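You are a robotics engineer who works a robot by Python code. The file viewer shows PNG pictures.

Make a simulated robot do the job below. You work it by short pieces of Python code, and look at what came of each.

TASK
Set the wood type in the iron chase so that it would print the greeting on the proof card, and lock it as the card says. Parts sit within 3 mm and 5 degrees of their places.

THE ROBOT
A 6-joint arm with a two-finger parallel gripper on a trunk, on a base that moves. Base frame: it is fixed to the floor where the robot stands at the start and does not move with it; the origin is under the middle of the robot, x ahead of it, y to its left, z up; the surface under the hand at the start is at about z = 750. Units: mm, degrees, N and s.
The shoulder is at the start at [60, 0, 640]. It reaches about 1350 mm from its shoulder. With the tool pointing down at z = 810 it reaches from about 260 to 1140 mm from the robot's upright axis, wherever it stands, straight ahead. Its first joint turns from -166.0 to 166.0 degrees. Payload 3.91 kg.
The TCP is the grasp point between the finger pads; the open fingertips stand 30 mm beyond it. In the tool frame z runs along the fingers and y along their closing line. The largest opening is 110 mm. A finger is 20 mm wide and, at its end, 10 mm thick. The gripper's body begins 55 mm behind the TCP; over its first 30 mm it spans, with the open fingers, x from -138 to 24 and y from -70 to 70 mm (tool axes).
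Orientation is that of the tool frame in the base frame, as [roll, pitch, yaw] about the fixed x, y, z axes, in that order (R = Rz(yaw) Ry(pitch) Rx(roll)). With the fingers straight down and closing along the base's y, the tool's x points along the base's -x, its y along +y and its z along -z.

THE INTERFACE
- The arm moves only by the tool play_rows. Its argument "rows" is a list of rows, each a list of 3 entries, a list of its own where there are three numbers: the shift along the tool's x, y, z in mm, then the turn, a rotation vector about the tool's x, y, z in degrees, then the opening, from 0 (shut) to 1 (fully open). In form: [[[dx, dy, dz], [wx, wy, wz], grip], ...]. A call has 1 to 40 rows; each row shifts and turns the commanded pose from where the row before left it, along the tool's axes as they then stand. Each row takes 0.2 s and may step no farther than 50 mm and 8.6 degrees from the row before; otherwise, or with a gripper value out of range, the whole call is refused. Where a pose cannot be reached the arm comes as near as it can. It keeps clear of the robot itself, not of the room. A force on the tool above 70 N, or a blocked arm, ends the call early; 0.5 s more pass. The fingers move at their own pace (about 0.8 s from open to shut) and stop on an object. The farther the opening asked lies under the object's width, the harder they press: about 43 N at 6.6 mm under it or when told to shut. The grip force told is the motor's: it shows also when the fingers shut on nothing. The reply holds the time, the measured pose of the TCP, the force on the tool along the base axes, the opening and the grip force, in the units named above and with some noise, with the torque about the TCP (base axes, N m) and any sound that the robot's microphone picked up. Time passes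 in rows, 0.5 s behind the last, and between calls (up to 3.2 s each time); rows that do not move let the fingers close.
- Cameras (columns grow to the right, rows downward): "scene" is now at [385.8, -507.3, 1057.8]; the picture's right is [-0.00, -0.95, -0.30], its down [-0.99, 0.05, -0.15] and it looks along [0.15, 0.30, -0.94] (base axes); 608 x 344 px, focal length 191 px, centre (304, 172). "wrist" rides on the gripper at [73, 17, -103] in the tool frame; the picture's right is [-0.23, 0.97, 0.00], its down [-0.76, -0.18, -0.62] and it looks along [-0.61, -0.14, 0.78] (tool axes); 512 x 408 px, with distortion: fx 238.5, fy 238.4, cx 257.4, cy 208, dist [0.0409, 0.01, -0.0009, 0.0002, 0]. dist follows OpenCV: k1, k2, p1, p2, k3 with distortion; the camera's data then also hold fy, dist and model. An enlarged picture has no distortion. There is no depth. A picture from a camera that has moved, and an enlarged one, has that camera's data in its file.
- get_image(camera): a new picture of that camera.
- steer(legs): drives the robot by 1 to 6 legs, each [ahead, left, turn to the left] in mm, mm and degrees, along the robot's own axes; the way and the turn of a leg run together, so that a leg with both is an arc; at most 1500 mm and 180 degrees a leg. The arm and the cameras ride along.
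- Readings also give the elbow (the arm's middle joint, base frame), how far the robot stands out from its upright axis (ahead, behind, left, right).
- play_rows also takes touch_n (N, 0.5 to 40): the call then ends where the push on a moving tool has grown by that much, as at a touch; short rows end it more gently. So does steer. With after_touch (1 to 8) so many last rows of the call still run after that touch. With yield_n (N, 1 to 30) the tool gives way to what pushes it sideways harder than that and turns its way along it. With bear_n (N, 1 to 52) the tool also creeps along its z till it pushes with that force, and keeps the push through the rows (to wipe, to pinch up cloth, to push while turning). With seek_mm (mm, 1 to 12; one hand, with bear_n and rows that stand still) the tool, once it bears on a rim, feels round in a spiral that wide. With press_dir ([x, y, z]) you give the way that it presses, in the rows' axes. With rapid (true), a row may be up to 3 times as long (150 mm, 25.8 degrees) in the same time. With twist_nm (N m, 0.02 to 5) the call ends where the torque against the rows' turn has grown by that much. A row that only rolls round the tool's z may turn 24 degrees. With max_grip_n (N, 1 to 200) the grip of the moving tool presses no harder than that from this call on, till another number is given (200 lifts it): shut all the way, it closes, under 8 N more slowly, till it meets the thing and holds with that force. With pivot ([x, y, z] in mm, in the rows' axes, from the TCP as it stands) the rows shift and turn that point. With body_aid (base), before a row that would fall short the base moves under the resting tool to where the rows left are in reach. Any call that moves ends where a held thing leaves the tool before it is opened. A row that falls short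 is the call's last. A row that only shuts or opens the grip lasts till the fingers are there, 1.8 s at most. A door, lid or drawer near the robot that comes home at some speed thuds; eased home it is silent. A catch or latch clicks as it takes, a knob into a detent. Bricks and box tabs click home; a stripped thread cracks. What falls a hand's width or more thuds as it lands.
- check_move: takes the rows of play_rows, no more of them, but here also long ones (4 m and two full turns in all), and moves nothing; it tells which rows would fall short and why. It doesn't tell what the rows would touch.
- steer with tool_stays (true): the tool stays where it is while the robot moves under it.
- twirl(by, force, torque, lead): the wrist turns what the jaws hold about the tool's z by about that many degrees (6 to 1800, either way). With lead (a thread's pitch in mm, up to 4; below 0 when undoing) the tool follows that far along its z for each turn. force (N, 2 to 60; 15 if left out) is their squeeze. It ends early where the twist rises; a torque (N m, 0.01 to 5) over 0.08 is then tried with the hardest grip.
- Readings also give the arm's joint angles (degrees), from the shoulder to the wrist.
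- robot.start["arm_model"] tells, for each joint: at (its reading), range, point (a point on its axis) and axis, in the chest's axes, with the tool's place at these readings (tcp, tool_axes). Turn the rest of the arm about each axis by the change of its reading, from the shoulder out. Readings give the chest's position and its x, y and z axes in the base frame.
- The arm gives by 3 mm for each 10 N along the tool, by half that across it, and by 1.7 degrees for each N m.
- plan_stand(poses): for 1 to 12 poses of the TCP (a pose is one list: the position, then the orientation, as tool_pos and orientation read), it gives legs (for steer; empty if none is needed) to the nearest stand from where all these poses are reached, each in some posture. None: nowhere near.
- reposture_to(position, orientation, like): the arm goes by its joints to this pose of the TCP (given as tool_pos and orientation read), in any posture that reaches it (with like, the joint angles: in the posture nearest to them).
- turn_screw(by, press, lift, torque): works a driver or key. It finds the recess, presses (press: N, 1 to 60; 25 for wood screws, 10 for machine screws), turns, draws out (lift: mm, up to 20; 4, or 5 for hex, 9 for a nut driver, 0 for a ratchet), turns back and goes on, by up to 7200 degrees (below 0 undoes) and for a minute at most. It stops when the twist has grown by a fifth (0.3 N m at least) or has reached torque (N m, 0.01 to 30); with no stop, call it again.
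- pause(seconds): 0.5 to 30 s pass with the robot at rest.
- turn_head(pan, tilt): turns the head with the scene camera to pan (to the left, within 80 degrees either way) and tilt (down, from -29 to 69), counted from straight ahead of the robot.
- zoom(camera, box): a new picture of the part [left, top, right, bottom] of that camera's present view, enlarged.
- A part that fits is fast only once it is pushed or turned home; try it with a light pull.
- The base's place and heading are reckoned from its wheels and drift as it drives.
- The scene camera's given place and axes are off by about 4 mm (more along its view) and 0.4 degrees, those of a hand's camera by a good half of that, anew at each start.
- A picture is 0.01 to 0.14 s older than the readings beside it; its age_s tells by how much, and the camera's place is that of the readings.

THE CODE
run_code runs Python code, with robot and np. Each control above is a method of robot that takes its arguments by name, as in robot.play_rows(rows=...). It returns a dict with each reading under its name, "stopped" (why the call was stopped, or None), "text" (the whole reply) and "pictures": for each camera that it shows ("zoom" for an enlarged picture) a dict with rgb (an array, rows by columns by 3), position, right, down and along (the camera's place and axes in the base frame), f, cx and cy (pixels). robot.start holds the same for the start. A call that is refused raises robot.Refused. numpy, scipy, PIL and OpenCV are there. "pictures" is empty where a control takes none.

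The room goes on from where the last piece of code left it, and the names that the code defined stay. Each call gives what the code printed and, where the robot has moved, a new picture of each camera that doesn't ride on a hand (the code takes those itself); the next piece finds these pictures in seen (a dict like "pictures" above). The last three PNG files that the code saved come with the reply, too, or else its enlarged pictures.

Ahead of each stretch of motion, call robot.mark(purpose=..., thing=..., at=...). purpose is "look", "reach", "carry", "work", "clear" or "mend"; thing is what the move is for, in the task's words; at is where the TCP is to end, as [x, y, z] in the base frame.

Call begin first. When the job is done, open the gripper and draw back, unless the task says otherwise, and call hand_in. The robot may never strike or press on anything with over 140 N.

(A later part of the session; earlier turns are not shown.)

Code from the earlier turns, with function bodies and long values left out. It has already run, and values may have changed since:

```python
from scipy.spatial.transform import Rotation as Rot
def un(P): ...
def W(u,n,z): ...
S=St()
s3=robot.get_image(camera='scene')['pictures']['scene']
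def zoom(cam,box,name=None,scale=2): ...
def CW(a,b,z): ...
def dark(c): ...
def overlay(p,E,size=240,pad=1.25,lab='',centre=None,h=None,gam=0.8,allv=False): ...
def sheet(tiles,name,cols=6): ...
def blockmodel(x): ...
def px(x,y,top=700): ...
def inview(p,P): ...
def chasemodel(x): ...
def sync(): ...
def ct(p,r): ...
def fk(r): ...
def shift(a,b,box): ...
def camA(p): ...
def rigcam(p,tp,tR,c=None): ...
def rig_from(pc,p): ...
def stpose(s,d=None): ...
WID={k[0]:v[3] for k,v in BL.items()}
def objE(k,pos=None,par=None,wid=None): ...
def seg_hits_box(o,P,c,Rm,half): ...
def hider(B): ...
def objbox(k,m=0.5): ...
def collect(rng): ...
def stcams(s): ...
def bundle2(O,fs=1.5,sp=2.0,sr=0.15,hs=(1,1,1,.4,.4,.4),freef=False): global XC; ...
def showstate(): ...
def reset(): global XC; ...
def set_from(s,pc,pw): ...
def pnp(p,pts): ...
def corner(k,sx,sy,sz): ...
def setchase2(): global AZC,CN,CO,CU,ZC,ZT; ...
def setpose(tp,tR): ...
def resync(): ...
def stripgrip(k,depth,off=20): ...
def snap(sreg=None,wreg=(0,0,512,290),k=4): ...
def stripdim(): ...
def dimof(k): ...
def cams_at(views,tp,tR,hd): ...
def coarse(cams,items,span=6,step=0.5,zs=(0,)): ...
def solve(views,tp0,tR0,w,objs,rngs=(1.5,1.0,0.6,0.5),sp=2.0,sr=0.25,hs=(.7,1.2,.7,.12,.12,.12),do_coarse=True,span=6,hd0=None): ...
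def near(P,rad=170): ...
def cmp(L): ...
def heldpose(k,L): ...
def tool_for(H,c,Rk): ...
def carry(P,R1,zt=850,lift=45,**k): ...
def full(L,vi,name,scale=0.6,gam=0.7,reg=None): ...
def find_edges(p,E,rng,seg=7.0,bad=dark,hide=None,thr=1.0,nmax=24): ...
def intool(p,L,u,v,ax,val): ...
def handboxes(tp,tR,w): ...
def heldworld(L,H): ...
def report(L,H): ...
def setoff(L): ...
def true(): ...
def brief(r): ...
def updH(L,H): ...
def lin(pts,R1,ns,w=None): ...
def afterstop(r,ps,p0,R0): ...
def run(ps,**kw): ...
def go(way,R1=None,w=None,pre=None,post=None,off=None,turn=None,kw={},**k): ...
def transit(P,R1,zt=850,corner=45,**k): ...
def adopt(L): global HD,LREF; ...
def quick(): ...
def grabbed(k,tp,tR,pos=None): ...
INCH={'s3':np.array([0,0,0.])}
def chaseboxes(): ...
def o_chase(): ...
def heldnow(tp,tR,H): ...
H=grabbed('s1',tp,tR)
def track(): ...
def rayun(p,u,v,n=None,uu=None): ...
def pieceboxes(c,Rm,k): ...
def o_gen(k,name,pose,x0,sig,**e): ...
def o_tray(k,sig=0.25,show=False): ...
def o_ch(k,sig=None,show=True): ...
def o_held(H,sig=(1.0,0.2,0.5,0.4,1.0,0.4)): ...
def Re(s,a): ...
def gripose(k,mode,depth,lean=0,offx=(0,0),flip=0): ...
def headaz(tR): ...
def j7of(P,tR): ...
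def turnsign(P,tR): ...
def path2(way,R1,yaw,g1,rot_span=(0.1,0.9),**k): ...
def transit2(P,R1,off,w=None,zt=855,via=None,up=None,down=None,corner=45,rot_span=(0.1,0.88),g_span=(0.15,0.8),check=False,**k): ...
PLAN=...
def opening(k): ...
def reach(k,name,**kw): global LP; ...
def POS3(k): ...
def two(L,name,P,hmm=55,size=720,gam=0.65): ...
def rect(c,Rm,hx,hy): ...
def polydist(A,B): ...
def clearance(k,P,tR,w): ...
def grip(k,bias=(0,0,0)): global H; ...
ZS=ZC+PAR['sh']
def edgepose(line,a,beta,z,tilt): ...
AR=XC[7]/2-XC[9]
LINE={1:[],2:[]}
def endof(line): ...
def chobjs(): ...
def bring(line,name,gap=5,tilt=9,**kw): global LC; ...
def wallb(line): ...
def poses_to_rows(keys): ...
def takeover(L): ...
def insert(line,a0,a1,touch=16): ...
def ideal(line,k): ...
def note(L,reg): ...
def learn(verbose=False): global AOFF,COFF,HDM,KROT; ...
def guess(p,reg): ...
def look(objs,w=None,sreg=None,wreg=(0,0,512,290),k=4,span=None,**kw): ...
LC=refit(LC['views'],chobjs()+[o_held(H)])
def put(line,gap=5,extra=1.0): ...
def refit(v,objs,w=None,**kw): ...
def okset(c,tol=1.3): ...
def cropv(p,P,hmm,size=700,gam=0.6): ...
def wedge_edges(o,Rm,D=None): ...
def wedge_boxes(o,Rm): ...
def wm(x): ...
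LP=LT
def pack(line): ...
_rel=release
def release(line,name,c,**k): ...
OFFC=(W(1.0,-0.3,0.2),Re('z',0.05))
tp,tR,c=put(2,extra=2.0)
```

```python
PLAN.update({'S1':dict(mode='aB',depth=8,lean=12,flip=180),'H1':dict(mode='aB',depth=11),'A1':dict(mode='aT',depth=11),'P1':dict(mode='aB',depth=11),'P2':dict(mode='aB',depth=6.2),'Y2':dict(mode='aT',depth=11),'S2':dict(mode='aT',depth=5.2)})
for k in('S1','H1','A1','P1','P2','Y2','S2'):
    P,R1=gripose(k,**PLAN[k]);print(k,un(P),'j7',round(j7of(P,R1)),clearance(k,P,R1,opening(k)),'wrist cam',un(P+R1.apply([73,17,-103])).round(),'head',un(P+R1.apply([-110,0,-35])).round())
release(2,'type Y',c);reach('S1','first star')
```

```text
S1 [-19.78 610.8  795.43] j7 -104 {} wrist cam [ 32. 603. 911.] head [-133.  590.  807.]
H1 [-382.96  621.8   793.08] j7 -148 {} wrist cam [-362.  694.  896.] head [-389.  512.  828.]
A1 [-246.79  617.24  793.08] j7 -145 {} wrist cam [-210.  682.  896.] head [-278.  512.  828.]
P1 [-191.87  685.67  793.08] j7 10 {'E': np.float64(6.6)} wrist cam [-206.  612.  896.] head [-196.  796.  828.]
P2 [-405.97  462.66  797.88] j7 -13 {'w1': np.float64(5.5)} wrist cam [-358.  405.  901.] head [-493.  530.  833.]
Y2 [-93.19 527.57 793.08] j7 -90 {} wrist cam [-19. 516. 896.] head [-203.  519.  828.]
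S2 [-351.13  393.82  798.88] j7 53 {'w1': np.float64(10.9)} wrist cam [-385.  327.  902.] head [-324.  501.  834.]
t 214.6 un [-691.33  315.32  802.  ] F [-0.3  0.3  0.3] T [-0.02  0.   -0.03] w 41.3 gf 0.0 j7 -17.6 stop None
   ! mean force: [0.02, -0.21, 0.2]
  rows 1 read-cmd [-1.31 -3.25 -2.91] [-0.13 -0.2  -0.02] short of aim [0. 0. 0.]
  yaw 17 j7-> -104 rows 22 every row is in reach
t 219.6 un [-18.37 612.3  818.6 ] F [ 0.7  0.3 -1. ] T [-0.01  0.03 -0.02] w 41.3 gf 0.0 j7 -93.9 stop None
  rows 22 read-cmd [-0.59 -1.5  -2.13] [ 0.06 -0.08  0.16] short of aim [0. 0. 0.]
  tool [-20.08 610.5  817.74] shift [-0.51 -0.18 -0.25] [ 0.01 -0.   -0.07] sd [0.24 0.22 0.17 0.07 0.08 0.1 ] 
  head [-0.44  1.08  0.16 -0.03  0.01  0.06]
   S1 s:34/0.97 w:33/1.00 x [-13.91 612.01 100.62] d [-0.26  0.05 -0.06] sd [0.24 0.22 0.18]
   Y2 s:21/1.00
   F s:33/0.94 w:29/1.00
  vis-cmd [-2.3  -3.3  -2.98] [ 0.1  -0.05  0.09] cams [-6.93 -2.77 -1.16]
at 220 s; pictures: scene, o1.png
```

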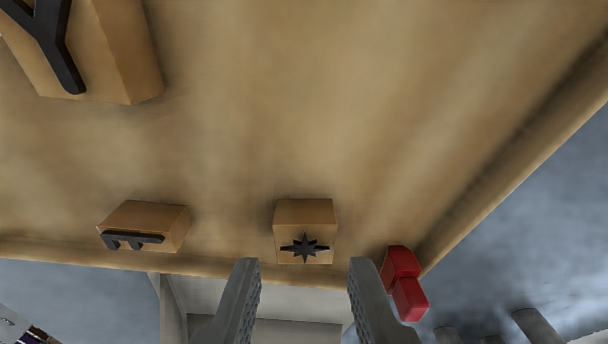

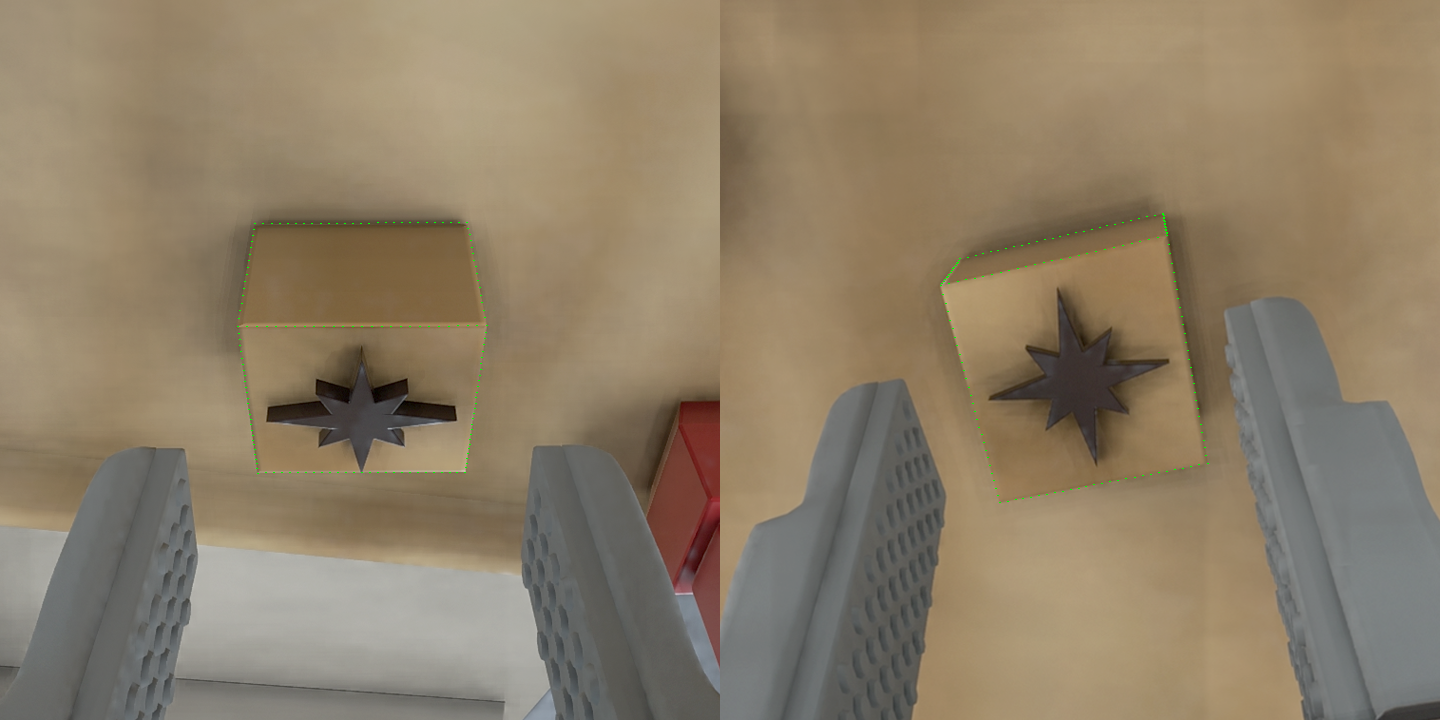

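```python
FT=10.3
def entry(line,k):
    if PLAN[k]['mode'][0]=='a' and LINE[line]: return endof(line)-FT-4.5-WID[k[0]]/2
    return endof(line)-5-WID[k[0]]/2
def bring(line,name,tilt=9,a0=None,**kw):
    global LC
    k=H['k'];a=entry(line,k) if a0 is None else a0
    fin=ideal(line,k)-(FT+5 if PLAN[k]['mode'][0]=='a' and LINE[line] else 0)
    robot.mark(purpose='carry',thing=name,at=list(edgepose(line,fin,0.5,ZC,0)[0]))
    P,R1=edgepose(line,a,3,ZC+27,tilt)
    r=transit2(P,R1,OFFC,**kw)
    if isinstance(r,list): return r
    LC=look(chobjs()+[o_held(H)]);report(LC,H);two(LC,'o1.png',CW(a,21.4*(1 if line==1 else -1),775),hmm=60)
note(LP,0);learn();OFFC=(W(1.0,-0.8,-0.5),Re('z',0.05))
grip('S1');bring(1,'first star')
```

```text
clearance {}
t 221.7 un [-17.19 612.8  794.9 ] F [-0.   0.1  0. ] T [ 0.01 -0.03  0.  ] w 41.3 gf 0.1 j7 -92.9 stop None
  rows 5 read-cmd [ 0.55 -1.35 -3.51] [ 0.16 -0.13 -0.08] short of aim [0. 0. 0.]
  quick [-19.7  610.98 794.04] vs expected [ 0.34  0.12 -1.39] [ 0.16 -0.   -0.19]
  depth 9.386738282314354
t 222.6 un [-17.9  613.18 796.8 ] F [0.3 0.1 0.3] T [-0.04  0.03  0.  ] w 31.8 gf 12.0 j7 -92.8 stop None
  rows 2 read-cmd [-0.16 -0.98 -2.72] [-0.12 -0.09 -0.04] short of aim [0. 0. 0.]
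  quick [-19.99 610.78 794.57] vs expected [-0.29 -0.2  -0.58] [-0.25 -0.17 -0.  ]
  in hand [-0.23 -0.01 31.11] [-0.13  0.08 -0.23]
  yaw 73 j7-> -117 rows 19 every row is in reach
t 227.3 un [-536.97  338.55  824.  ] F [ 0.1  0.4 -0.3] T [ 0.05  0.01 -0.01] w 31.8 gf 21.2 j7 -114.3 stop None
  rows 19 read-cmd [-2.29 -3.29 -5.1 ] [-0.06 -0.13  0.26] short of aim [0. 0. 0.]
  tool [-535.26  340.14  825.83] shift [-0.23  0.37  0.13] [0.11 0.04 0.12] sd [0.1  0.07 0.14 0.05 0.04 0.03] 
  head [-1.56  0.9   0.24 -0.07  0.07  0.07]
   chase s:72/0.92 w:47/0.96
   s3 s:19/1.00 w:28/0.89 x [ 0.97  0.54 -0.05] d [-0.    0.08  0.09] sd [0.2  0.05 0.04]
   s2 s:45/1.00 w:37/1.00 x [ 0.68 43.19 -0.06] d [ 0.02  0.02 -0.02] sd [0.17 0.05 0.03]
   s1 s:34/0.94 w:10/0.90 x [  0.73 -43.02   0.08] d [-0.1  -0.11  0.14] sd [0.19 0.04 0.04]
   B s:34/1.00 w:4/1.00
   I s:12/0.75 w:4/1.00
   R s:8/1.00 w:1/1.00
   T s:10/0.90
   H2 s:12/1.00 w:6/1.00
   D s:10/1.00 w:5/1.00
   A2 s:10/1.00 w:6/1.00
   Y1 s:1/1.00 w:7/1.00 x [-70.28 -20.05  -0.17] d [ 0.29  0.34 -0.17] sd [0.33 0.1  0.4 ]
   held s:22/1.00 w:30/1.00 x [-0.41  0.01 31.03  0.13  0.06  0.23] d [-0.18  0.01 -0.08  0.13  0.06  0.23] sd [0.07 0.06 0.12 0.23 0.23 0.16]
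  vis-cmd [-0.58 -1.7  -3.26] [ 0.06 -0.08  0.27] cams [ 1.18 -5.1   2.62]
  centre [ 79.13  19.63 794.82] rot [-8.97  0.24  0.01] bottom corners [[62.87, 1.28, 787.66], [62.85, 34.87, 782.36], [95.33, 1.28, 787.52], [95.31, 34.87, 782.22]]
at 227 s; pictures: scene, o1.png
```

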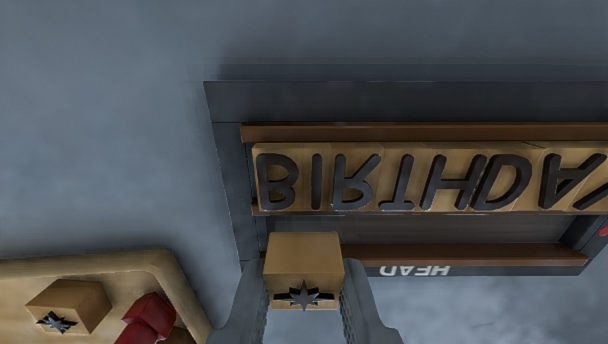

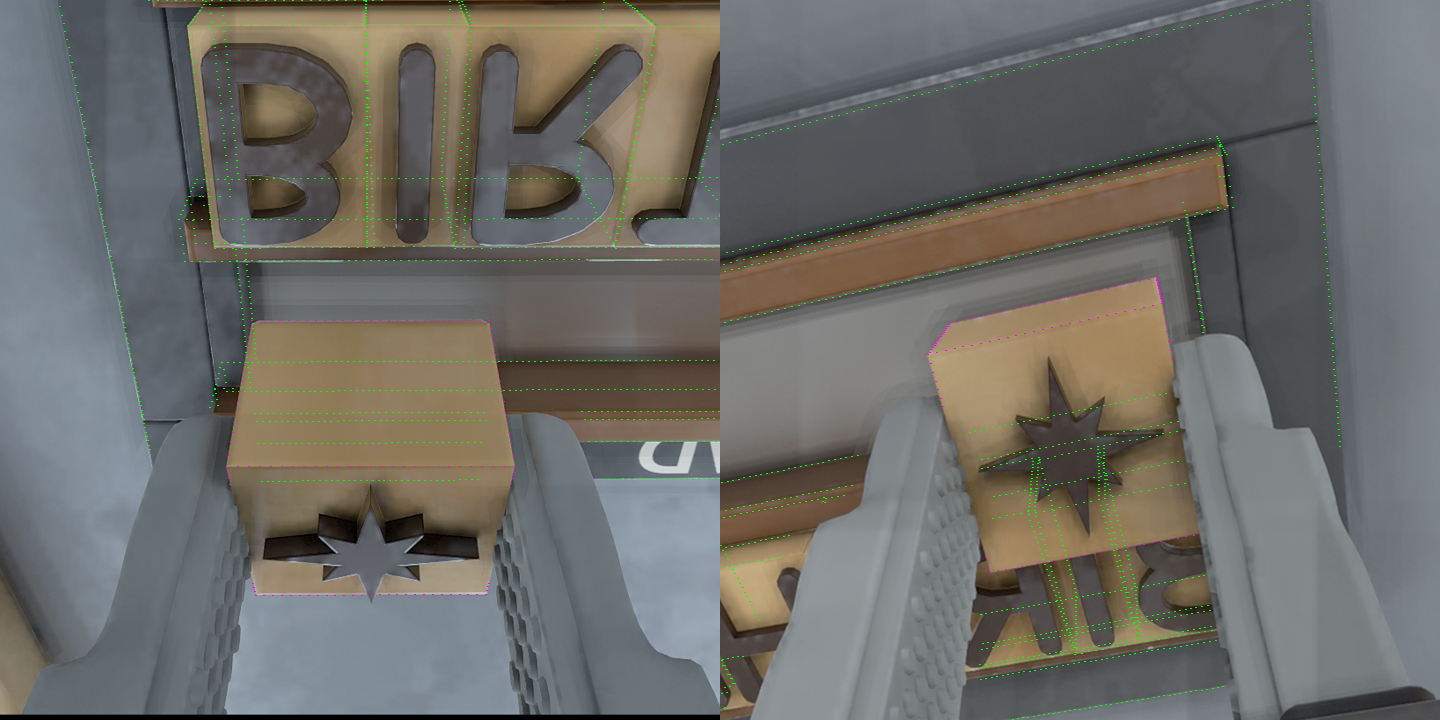

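```python
def insert(line,a0,a1,touch=16,bend=0.5):
    m=lambda f:a0+(a1-a0)*f
    K=[(m(0),3.3,ZS+4,9,2),(m(0),3.0,ZS-2.5,9,2),(m(0),-1.3,ZS-3.0,9,2),(m(0.02),-1.3,ZS-4.2,3,2),(m(0.08),0.0,ZS-9,0,2),(m(1),bend,ZC+1.3,0,max(2,int(abs(a1-a0)*0.92/4.5)+1)),(a1-0.3,bend,ZC-0.1,0,1)]
    r=run(poses_to_rows([(*edgepose(line,*k[:4]),k[4]) for k in K]),touch_n=touch)
    tp,tR=quick();c,Rk=heldnow(tp,tR,H);return tp,tR,c
note(LC,1);learn();takeover(LC)
tp,tR,c=insert(1,entry(1,'S1'),ideal(1,'S1')+0.8,bend=1.0)
L=look(chobjs()+[o_held(H,(.7,.3,.7,1,2,.5))]);report(L,H);two(L,'o1.png',CW(85,21.4,770),hmm=50)
```

```text
t 230.3 un [-529.08  335.7   798.7 ] F [-4.7  1.2  1.8] T [ 0.01  0.19 -0.02] w 31.8 gf 20.2 j7 -105.6 stop None
  rows 13 read-cmd [-0.91 -2.09 -2.88] [ 0.02 -0.4  -0.  ] short of aim [0. 0. 0.]
  quick [-528.86  336.61  800.35] vs expected [-0.1   0.52  2.03] [ 0.18 -0.19 -0.21]
  held centre [ 85.9   21.57 769.9 ] rot [-0.1   0.24 -0.21] bottom above floor [2.02 1.96 1.88 1.83]
  tool [-529.29  336.27  799.72] shift [-0.65 -0.34 -0.32] [-0.04 -0.07  0.03] sd [0.07 0.06 0.13 0.06 0.04 0.03] 
  head [-0.76  1.5  -0.11 -0.1   0.02 -0.02]
   chase s:42/1.00 w:46/0.93
   s3 s:2/0.00 w:34/0.91 x [0.72 0.45 0.02] d [-0.24 -0.1   0.06] sd [0.18 0.06 0.05]
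   s2 s:35/0.94 w:27/0.93 x [ 0.68 43.43  0.13] d [-0.    0.25  0.18] sd [0.2  0.05 0.04]
   s1 s:24/0.75 x [  0.5  -42.6    0.16] d [-0.23  0.42  0.08] sd [0.16 0.08 0.06]
   B s:11/0.82 w:7/1.00
   I s:12/0.75 w:10/0.90
   R s:6/1.00 w:1/1.00
   T s:7/1.00 w:1/1.00
   H2 s:7/1.00 w:8/1.00
   D s:1/0.00 w:7/1.00
   A2 w:6/1.00
   Y1 w:4/1.00 x [-70.2  -20.27  -0.39] d [ 0.08 -0.23 -0.23] sd [0.47 0.16 0.45]
   held s:8/1.00 w:17/1.00 x [ 0.21  0.25 30.1   0.13  0.48 -0.44] d [ 0.61  0.25 -0.94  0.13  0.48 -0.44] sd [0.19 0.1  0.18 0.35 0.62 0.25]
  vis-cmd [-1.12 -1.52 -1.86] [ 0.1  -0.38 -0.02] cams [ 1.25 -5.2   1.44]
  centre [ 85.73  21.69 770.33] rot [0.56 0.33 0.17] bottom corners [[69.49, 4.74, 760.25], [69.4, 38.74, 760.59], [101.95, 4.83, 760.06], [101.85, 38.84, 760.4]]
at 230 s; pictures: scene, o1.png
```

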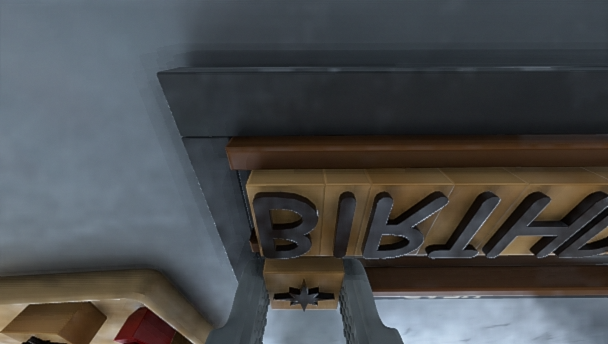

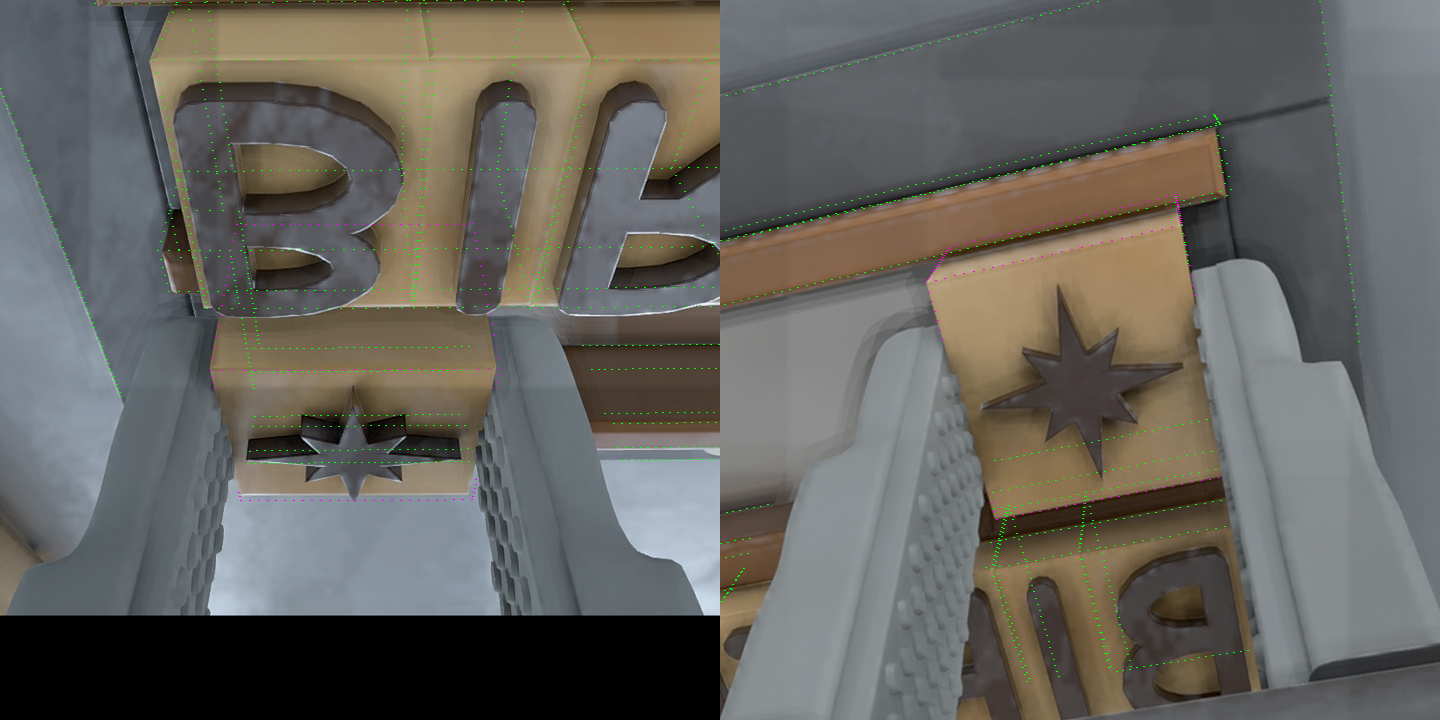

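```python
def settle(c,back=0.0):
    hgt=c[2]-10-ZC
    if hgt>0.9:
        q=S.p-[0,0,hgt-0.1]-back*CU;run([((S.p+q)/2,S.R,S.g),(q,S.R,S.g)],touch_n=10);tp,tR=quick();c,_=heldnow(tp,tR,H)
    return c
c=settle(c,back=0.8)
if okset(c,1.5): release(1,'first star',c,w=WID['S']+5);reach('H1','type H')
```

```text
t 231.0 un [-530.34  335.24  797.3 ] F [-5.4 -0.2  2.3] T [ 0.02  0.16 -0.02] w 31.8 gf 21.1 j7 -105.5 stop None
  rows 2 read-cmd [-1.37 -2.64 -2.45] [ 0.02 -0.4  -0.  ] short of aim [0. 0. 0.]
  quick [-528.9   336.52  798.61] vs expected [0.65 0.34 2.12] [ 0.21 -0.18 -0.21]
  held centre [ 85.86  21.46 768.16] rot [-0.12  0.24 -0.21] bottom above floor [0.28 0.21 0.15 0.07]
t 232.4 un [-529.91  334.79  796.9 ] F [ 0.2 -0.  -0.1] T [ 0.01 -0.    0.03] w 37.6 gf 0.0 j7 -105.6 stop None
   ! mean force: [0.51, 0.19, 0.38]
  rows 1 read-cmd [-0.94 -3.1  -2.85] [ 0.2  -0.32 -0.1 ] short of aim [0. 0. 0.]
  yaw 3 j7-> -148 rows 12 every row is in reach
t 235.7 un [-381.77  622.07  814.5 ] F [ 0.2 -0.  -0.2] T [0.   0.02 0.03] w 33.6 gf 0.1 j7 -148.2 stop None
  rows 12 read-cmd [-0.81 -2.73 -6.88] [0.27 0.13 0.34] short of aim [0. 0. 0.]
  tool [-383.65  620.9   814.65] shift [-0.09  0.24  0.2 ] [-0.05 -0.01 -0.01] sd [0.22 0.25 0.15 0.07 0.06 0.1 ] 
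  head [-2.16  0.91  0.19 -0.02  0.04  0.02]
   H1 s:39/1.00 w:45/0.93 x [-382.91  621.71   -3.24] d [ 0.05 -0.1   0.06] sd [0.21 0.25 0.17]
   N s:32/0.94 w:30/0.90
   A1 s:39/0.95 w:22/1.00
  vis-cmd [-2.69 -3.9  -6.73] [0.24 0.13 0.25] cams [-1.81 -8.34  0.31]
at 236 s; pictures: scene, o1.png
```

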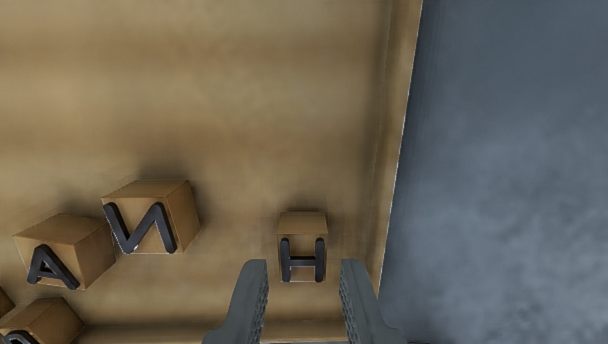

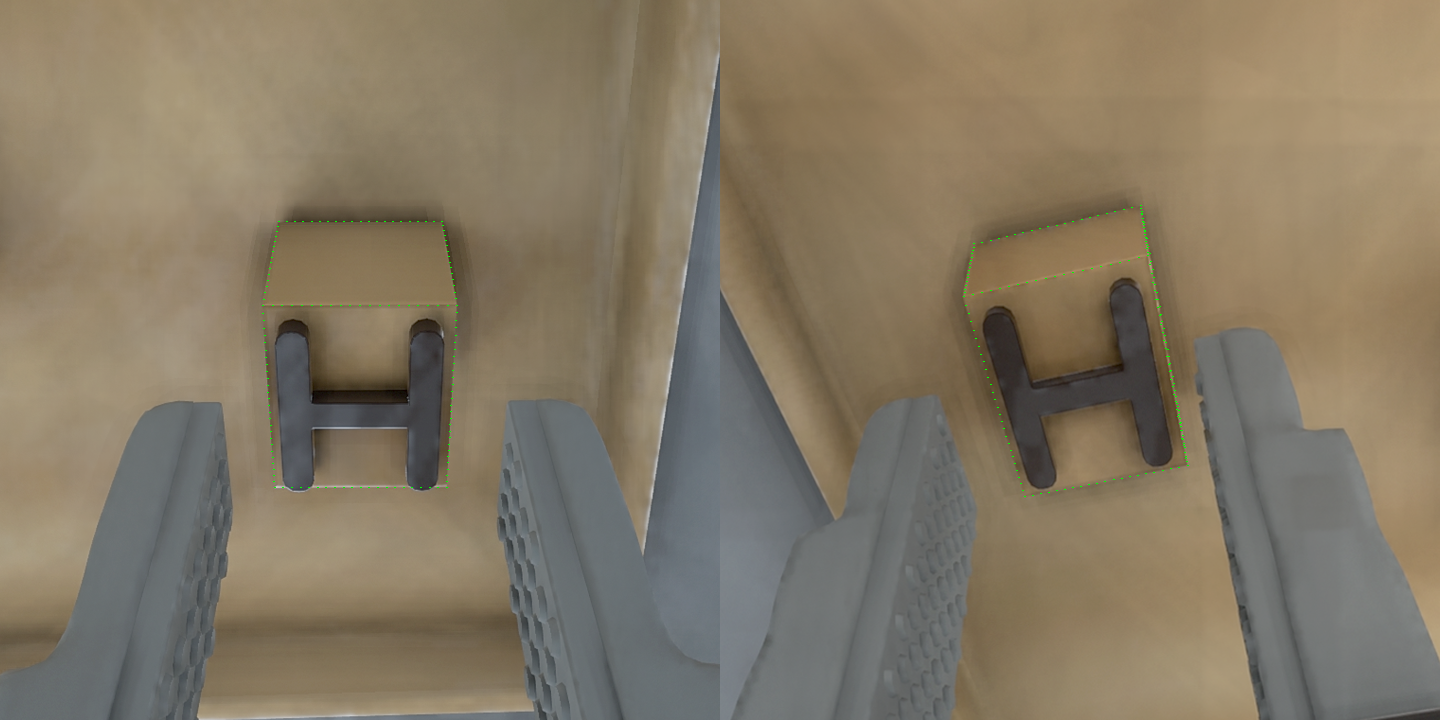

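```python
note(LP,0);learn();OFFT=(W(-2.3,-3.5,-5.3),Re('z',0.1));OFFC=(W(0.2,-1.3,-2.5),Re('z',0.1))
grip('H1');bring(1,'type H')
```

```text
clearance {}
t 237.1 un [-383.06  622.64  795.9 ] F [ 0.2  0.4 -0.4] T [ 0.04 -0.01 -0.01] w 33.6 gf 0.0 j7 -147.5 stop None
  rows 5 read-cmd [-2.83 -2.97 -3.91] [ 0.15  0.09 -0.07] short of aim [0. 0. 0.]
  quick [-384.42  622.48  794.98] vs expected [-1.5   0.77  1.9 ] [-0.15 -0.02 -0.31]
  depth 9.09694245371179
t 238.3 un [-382.23  623.56  795.9 ] F [-0.5  0.4 -0.5] T [-0.    0.04 -0.02] w 24.8 gf 20.8 j7 -147.6 stop None
  rows 2 read-cmd [-2.   -2.05 -2.39] [ 0.25  0.35 -0.17] short of aim [0. 0. 0.]
  quick [-383.58  622.47  794.64] vs expected [ 0.84 -0.01  1.18] [0.16 0.11 0.03]
  in hand [-0.7   0.67 30.57] [ 0.08  0.04 -0.29]
  yaw -3 j7-> -116 rows 12 every row is in reach
t 241.6 un [-572.16  349.49  824.6 ] F [ 0.6 -0.9 -0.1] T [ 0.01 -0.03 -0.06] w 24.8 gf 20.2 j7 -122.0 stop None
  rows 12 read-cmd [-0.2  -3.81 -5.49] [ 0.   -0.    0.31] short of aim [0. 0. 0.]
  tool [-570.79  350.74  825.75] shift [-0.37 -0.18 -0.08] [0.07 0.01 0.03] sd [0.1  0.06 0.07 0.04 0.04 0.03] 
  head [-1.35  1.03  0.03 -0.08  0.03  0.03]
   chase s:88/0.98 w:57/1.00
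   s3 s:26/0.92 w:19/0.89 x [ 0.87  0.28 -0.02] d [-0.1  -0.27  0.02] sd [0.17 0.05 0.03]
   s2 s:36/0.97 w:24/0.79 x [ 0.52 43.24 -0.1 ] d [-0.16  0.05 -0.04] sd [0.14 0.05 0.04]
   s1 s:64/0.92 w:4/0.75 x [  0.51 -42.49   0.17] d [-0.22  0.53  0.08] sd [0.14 0.04 0.03]
   B s:17/0.94 w:14/1.00
   I s:9/1.00
   R s:16/1.00 w:1/1.00
   T s:16/0.94 w:2/0.50
   H2 s:12/1.00 w:1/1.00
   D s:15/1.00 w:2/1.00
   A2 s:18/0.94 w:6/1.00
   Y1 s:19/0.95 w:6/1.00 x [-70.5  -20.21   0.05] d [-0.22 -0.16  0.21] sd [0.25 0.05 0.29]
   S1 s:20/1.00 w:22/1.00 x [85.7  21.69 -0.22] d [ 0.04  0.24 -0.22] sd [0.06 0.07 0.19]
   held s:19/1.00 w:21/1.00 x [ 0.12  0.12 29.7   0.12 -0.04  0.05] d [ 0.81  0.12 -0.87  0.12 -0.04  0.05] sd [0.07 0.05 0.1  0.26 0.22 0.17]
  vis-cmd [ 1.17 -2.56 -4.34] [0.11 0.02 0.33] cams [ 1.07 -5.04  3.86]
  centre [ 42.87  20.63 796.41] rot [-9.16  0.12  0.17] bottom corners [[29.91, 2.22, 789.27], [29.8, 35.79, 783.86], [55.9, 2.29, 789.21], [55.79, 35.86, 783.8]]
at 242 s; pictures: scene, o1.png
```

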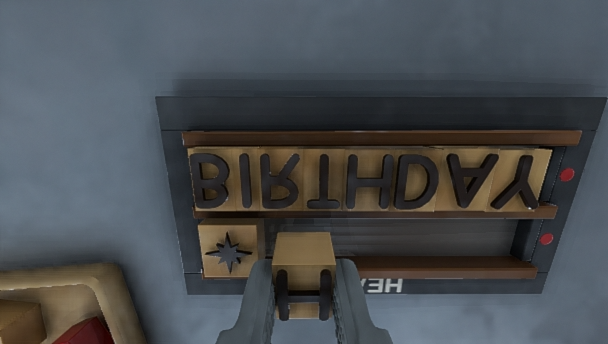

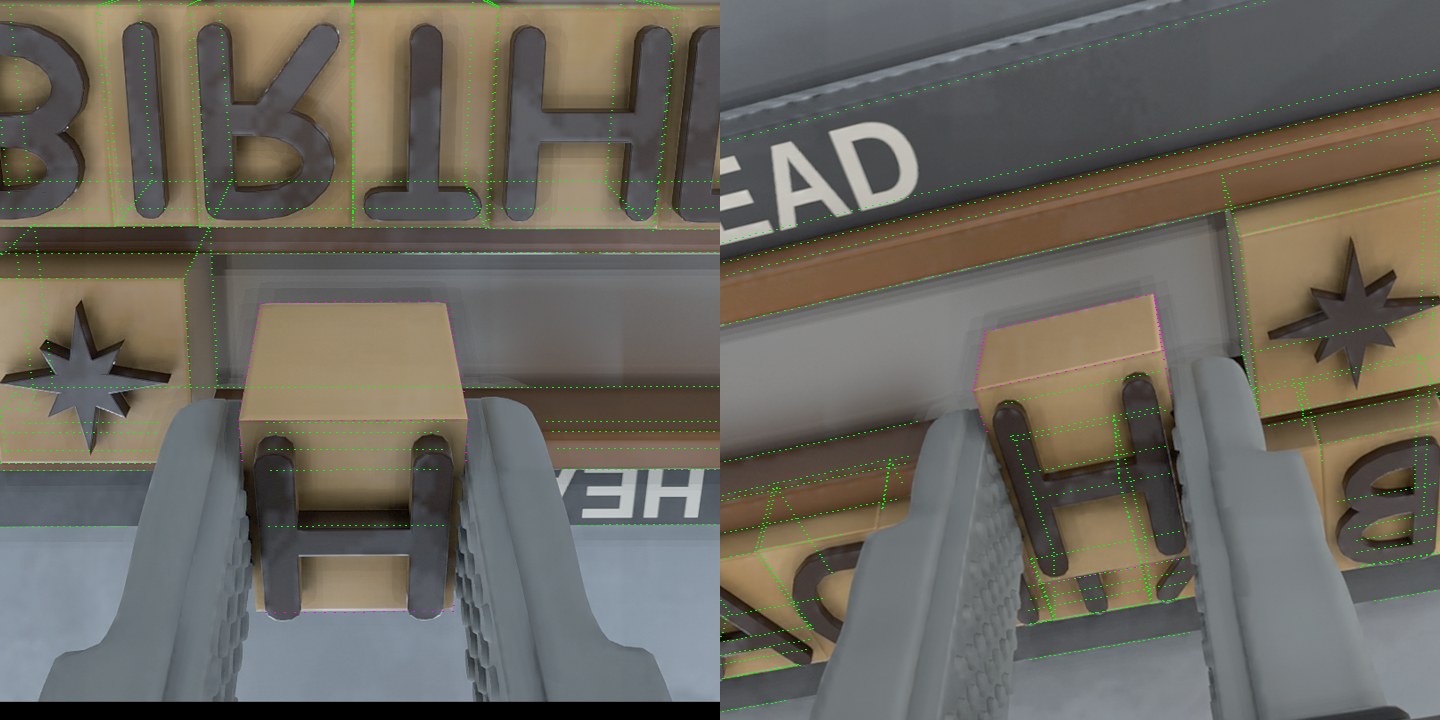

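```python
def puta(line,slack=5.0):
    takeover(LC);k=H['k'];a1=ideal(line,k)-FT-slack;a0=min(entry(line,k),a1);print('  entry',round(a0,1),'end',round(a1,1),'ideal',round(ideal(line,k),1))
    if a1-a0>4: a1+=1.0
    return insert(line,a0,a1,bend=0.6)
def releasea(line,name,c):
    k=H['k'];r=_rel(line,name,c,w=WID[k[0]]+3.2);L_=LINE[line]
    j=L_[-2];INCH[j][0]=max(INCH[j][0],INCH[k][0]+WID[k[0]]/2+FT+2+WID[j[0]]/2)
    for i in range(len(L_)-3,-1,-1): INCH[L_[i]][0]=max(INCH[L_[i]][0],INCH[L_[i+1]][0]+(WID[L_[i+1][0]]+WID[L_[i][0]])/2)
    e=AR
    for j in L_: INCH[j][0]=min(INCH[j][0],e-WID[j[0]]/2);e=INCH[j][0]-WID[j[0]]/2
    return r
note(LC,1);learn()
tp,tR,c=puta(1,4.7);c=settle(c)
if okset(c,1.5): releasea(1,'type H',c);reach('A1','type A')
```

```text
entry 41.4 end 41.4 ideal 56.4
t 244.5 un [-574.65  346.73  799.1 ] F [-0.2 -5.5  1.2] T [-0.13  0.01  0.02] w 24.8 gf 20.8 j7 -115.4 stop None
  rows 13 read-cmd [-0.51 -2.94 -2.82] [0.46 0.35 0.19] short of aim [0. 0. 0.]
  quick [-572.37  347.7   801.03] vs expected [0.59 0.59 3.46] [ 0.3   0.34 -0.2 ]
  held centre [ 41.77  21.96 771.34] rot [-0.4 -0.2 -0.2] bottom above floor [3.43 3.19 3.52 3.28]
t 245.2 un [-574.51  347.    797.8 ] F [-0.3 -2.9  2.2] T [-0.01  0.03 -0.02] w 24.8 gf 20.4 j7 -115.2 stop None
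  rows 2 read-cmd [-0.36 -2.67 -0.85] [0.37 0.31 0.19] short of aim [0. 0. 0.]
  quick [-573.31  347.69  798.05] vs expected [-0.34  0.58  3.74] [ 0.22  0.29 -0.2 ]
  held centre [ 40.84  21.9  768.35] rot [-0.31 -0.19 -0.2 ] bottom above floor [0.43 0.24 0.51 0.33]
t 245.8 un [-575.44  347.38  796.1 ] F [-0.6  0.1  0.1] T [-0.01 -0.02 -0.01] w 29.2 gf 0.0 j7 -114.9 stop None
   ! mean force: [-0.48, 1.14, 1.17]
  rows 1 read-cmd [-1.29 -2.29 -2.55] [-0.19  0.09  0.19] short of aim [0. 0. 0.]
  yaw -10 j7-> -145 rows 15 every row is in reach
t 250.2 un [-243.89  620.76  819.5 ] F [0.9 0.4 0.6] T [ 0.02  0.01 -0.01] w 35.7 gf 0.1 j7 -146.0 stop None
  rows 15 read-cmd [ 0.64 -0.02 -2.88] [ 0.33 -0.14  0.07] short of aim [0. 0. 0.]
  tool [-245.08  619.11  817.63] shift [-0.14  0.01 -0.19] [-0.02 -0.03 -0.1 ] sd [0.19 0.18 0.2  0.08 0.08 0.09] 
  head [-1.54  1.14  0.14 -0.02  0.05  0.01]
   P1 s:8/1.00 w:14/1.00
   E s:31/1.00 w:15/1.00
   N s:41/0.93 w:6/0.83
   A1 s:33/0.94 w:35/0.83 x [-246.77  617.45  163.57] d [0.05 0.16 0.  ] sd [0.18 0.18 0.18]
  vis-cmd [-0.56 -1.67 -4.75] [ 0.34 -0.01 -0.03] cams [-3.19 -7.67  0.02]
at 250 s; pictures: scene, o1.png
```

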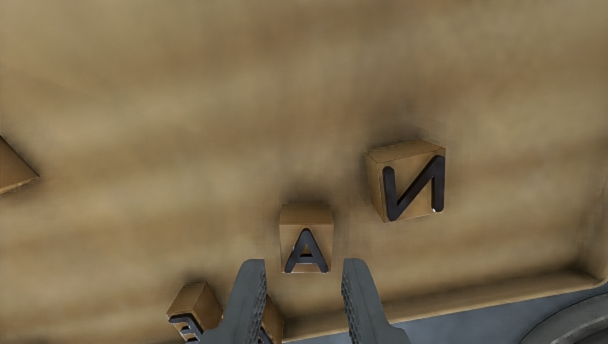

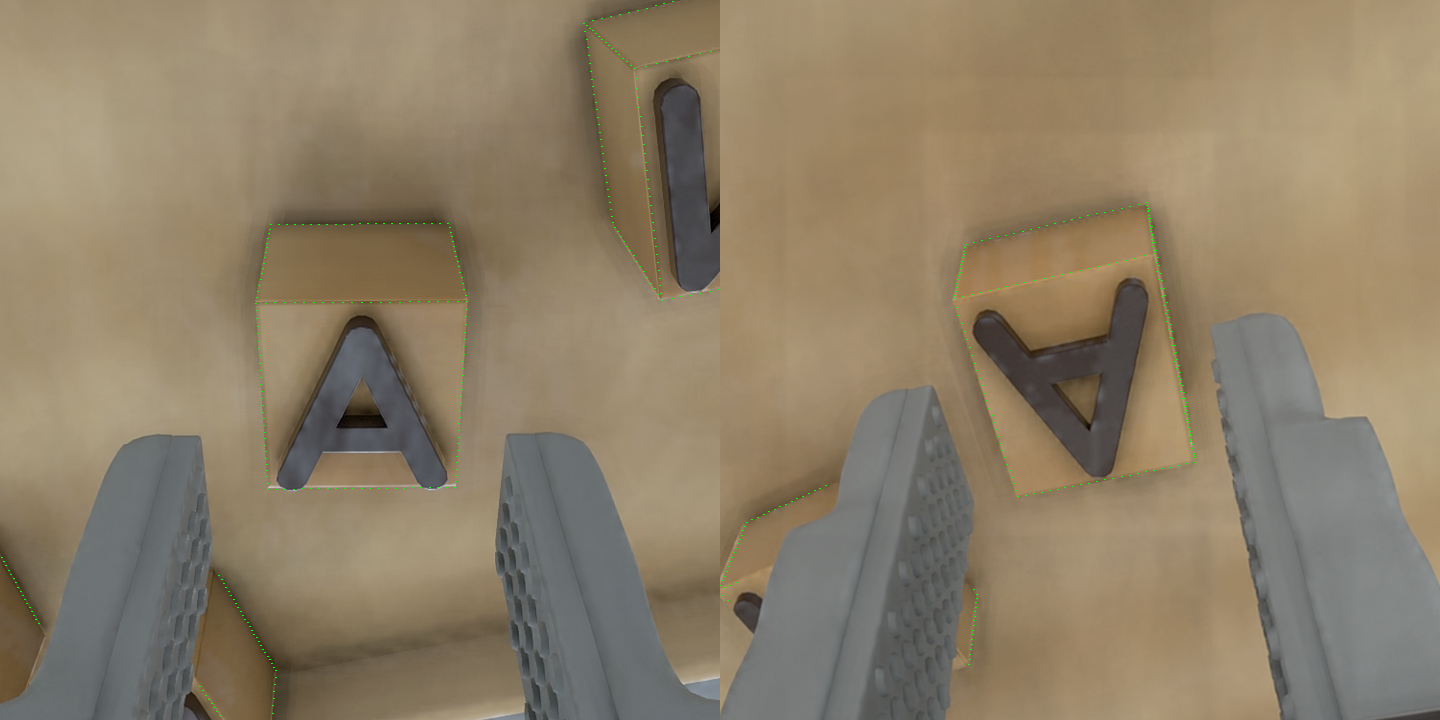

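```python
def insert(line,a0,a1,touch=16,bend=0.5):
    m=lambda f:a0+(a1-a0)*f
    K=[(m(0),3.3,ZS+4,9,2),(m(0),3.0,ZS-3.0,9,2),(m(0),-1.0,ZS-3.6,9,2),(m(0.02),-1.0,ZS-4.8,3,2),(m(0.08),0.4,ZS-9.3,0,2),(m(1),bend,ZC+0.9,0,max(2,int(abs(a1-a0)*0.92/4.5)+1)),(a1-0.3,bend,ZC-1.2,0,1)]
    r=run(poses_to_rows([(*edgepose(line,*k[:4]),k[4]) for k in K]),touch_n=touch)
    tp,tR=quick();c,Rk=heldnow(tp,tR,H);return tp,tR,c
note(LP,0);learn()
grip('A1');bring(1,'type A')
```

```text
clearance {}
t 251.6 un [-247.19  619.24  794.  ] F [ 0.1  0.3 -0.8] T [ 0.01  0.03 -0.01] w 35.7 gf 0.1 j7 -145.4 stop None
  rows 5 read-cmd [-0.98  0.12 -3.83] [ 0.15 -0.05 -0.06] short of aim [0. 0. 0.]
  quick [-248.44  616.7   793.5 ] vs expected [-1.67 -0.74  0.42] [-0.1  -0.06 -0.14]
  depth 10.584761240369403
t 252.9 un [-247.64  619.25  794.  ] F [-0.3  0.6  0. ] T [-0.01  0.03  0.01] w 27.6 gf 21.0 j7 -145.1 stop None
   ! mean force: [-0.03, -0.08, -0.22]
  rows 1 read-cmd [-1.42  0.13 -3.83] [-0.07  0.01 -0.06] short of aim [0. 0. 0.]
  quick [-248.9  616.8  793.5] vs expected [-0.46  0.1   0.01] [-0.26  0.07  0.  ]
  in hand [ 1.04  1.81 29.43] [ 0.09 -0.36 -0.14]
  yaw -170 j7-> 66 rows 39 every row is in reach
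t 261.3 un [-615.28  354.9   824.7 ] F [-0.2  1.  -0.9] T [ 0.03 -0.03  0.02] w 27.6 gf 21.4 j7 59.9 stop None
  rows 39 read-cmd [-0.83 -3.07 -4.22] [ 0.22 -0.02  0.09] short of aim [0. 0. 0.]
  tool [-613.14  355.74  826.6 ] shift [0.08 0.19 0.01] [-0.07 -0.08  0.08] sd [0.09 0.06 0.04 0.04 0.04 0.02] 
  head [-0.2  -0.54 -0.06 -0.06  0.02  0.08]
   chase s:69/0.86 w:79/0.96
   s3 s:23/0.96 w:24/1.00 x [ 0.76  0.31 -0.11] d [-0.1   0.03 -0.09] sd [0.13 0.05 0.03]
   s2 s:39/0.87 w:24/1.00 x [ 0.52 43.22 -0.06] d [-0.   -0.02  0.04] sd [0.11 0.04 0.03]
   s1 s:4/0.75 w:47/0.98 x [  0.4  -42.61   0.21] d [-0.11 -0.11  0.04] sd [0.11 0.04 0.03]
   B s:5/1.00 w:14/1.00
   I s:3/1.00 w:6/1.00
   R s:10/1.00 w:17/1.00
   T w:19/1.00
   H2 w:14/1.00
   D w:14/1.00
   A2 s:3/1.00 w:21/0.95
   Y1 s:5/0.60 w:18/1.00 x [-70.53 -20.46   0.13] d [-0.04 -0.25  0.09] sd [0.09 0.06 0.28]
   S1 s:15/1.00 w:33/1.00
   H1 s:18/1.00 w:13/1.00 x [41.05 22.13 -0.06] d [ 0.21  0.23 -0.06] sd [0.08 0.06 0.2 ]
   held s:21/1.00 w:21/0.95 x [ 0.98  0.09 28.71  0.02 -0.06  0.11] d [-0.06  0.09 -0.73  0.02 -0.06  0.11] sd [0.06 0.06 0.08 0.25 0.22 0.18]
  vis-cmd [ 1.31 -2.24 -2.33] [ 0.09 -0.17  0.17] cams [3.9  6.02 2.33]
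  centre [ -0.09  20.24 798.4 ] rot [-8.96  0.16 -0.02] bottom corners [[-14.27, 1.9, 791.2], [-14.27, 35.49, 785.91], [14.03, 1.88, 791.13], [14.03, 35.47, 785.83]]
at 261 s; pictures: scene, o1.png
```

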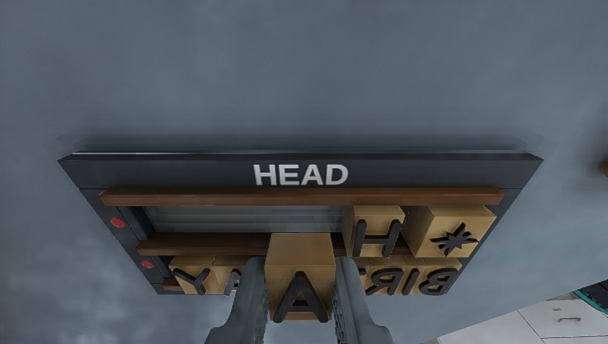

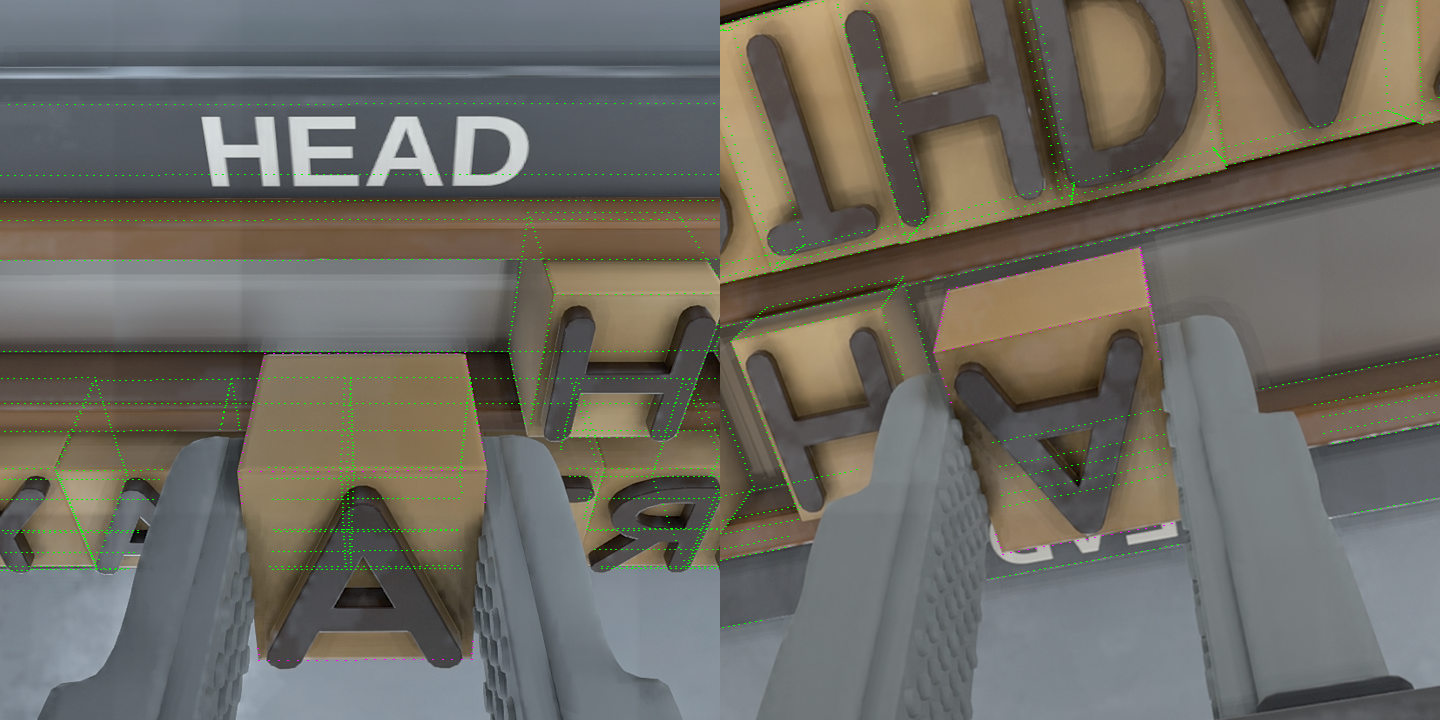

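```python
note(LC,1);learn()
tp,tR,c=puta(1);c=settle(c)
za=zoom('scene',[152,130,560,344],'z1.png')
```

```text
entry -0.9 end 14.0 ideal 29.3
t 264.7 un [-602.52  349.92  796.3 ] F [-0.9  0.9  4.1] T [-0.03  0.01  0.  ] w 27.6 gf 21.0 j7 65.7 stop None
  rows 15 read-cmd [-2.36 -3.34 -1.51] [-0.06 -0.22  0.07] short of aim [0. 0. 0.]
  quick [-599.86  351.22  797.05] vs expected [-1.    0.2   1.57] [-0.12 -0.12 -0.1 ]
  held centre [ 13.64  21.7  768.34] rot [ 0.16  0.06 -0.1 ] bottom above floor [0.33 0.43 0.3  0.4 ]
at 265 s; pictures: scene, z1.png
```

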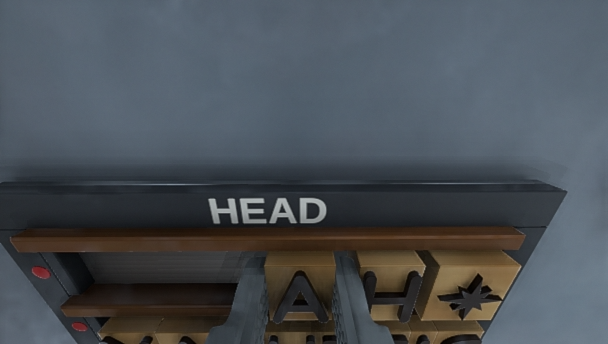

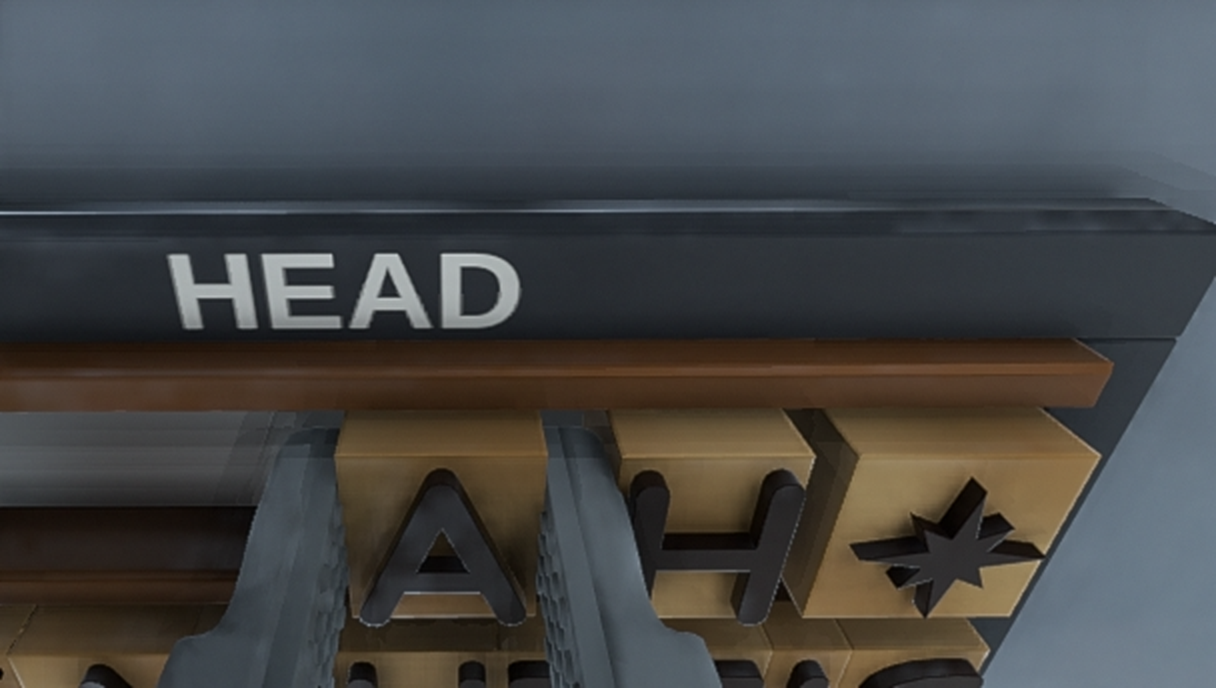

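```python
releasea(1,'type A',c);reach('P1','type P')
```

```text
t 266.6 un [-602.52  350.14  795.8 ] F [ 0.8 -0.3  0. ] T [0.   0.   0.01] w 31.5 gf 0.0 j7 65.6 stop None
   ! mean force: [0.12, 0.13, 0.11]
  rows 1 read-cmd [-2.36 -3.11 -2.01] [-0.01 -0.09  0.17] short of aim [0. 0. 0.]
  yaw 8 j7-> 10 rows 17 every row is in reach
t 270.6 un [-191.51  689.05  818.5 ] F [ 0.8 -0.1  0.5] T [0.   0.01 0.01] w 27.5 gf 0.0 j7 9.4 stop None
  rows 17 read-cmd [-1.82 -0.06 -3.88] [0.09 0.05 0.19] short of aim [0. 0. 0.]
  tool [-192.93  686.94  817.91] shift [-0.11 -0.27  0.29] [ 0.02 -0.02 -0.04] sd [0.23 0.27 0.2  0.08 0.08 0.1 ] 
  head [-0.2  -0.42  0.49 -0.    0.    0.07]
   P1 s:25/1.00 w:41/1.00 x [-192.17  685.55  182.38] d [-0.17 -0.07  0.13] sd [0.23 0.23 0.17]
   E s:14/1.00 w:40/1.00
   N s:25/0.96
  vis-cmd [-3.24 -2.17 -4.47] [ 0.04 -0.    0.15] cams [-0.15  3.26  0.14]
at 271 s; pictures: scene, o1.png
```

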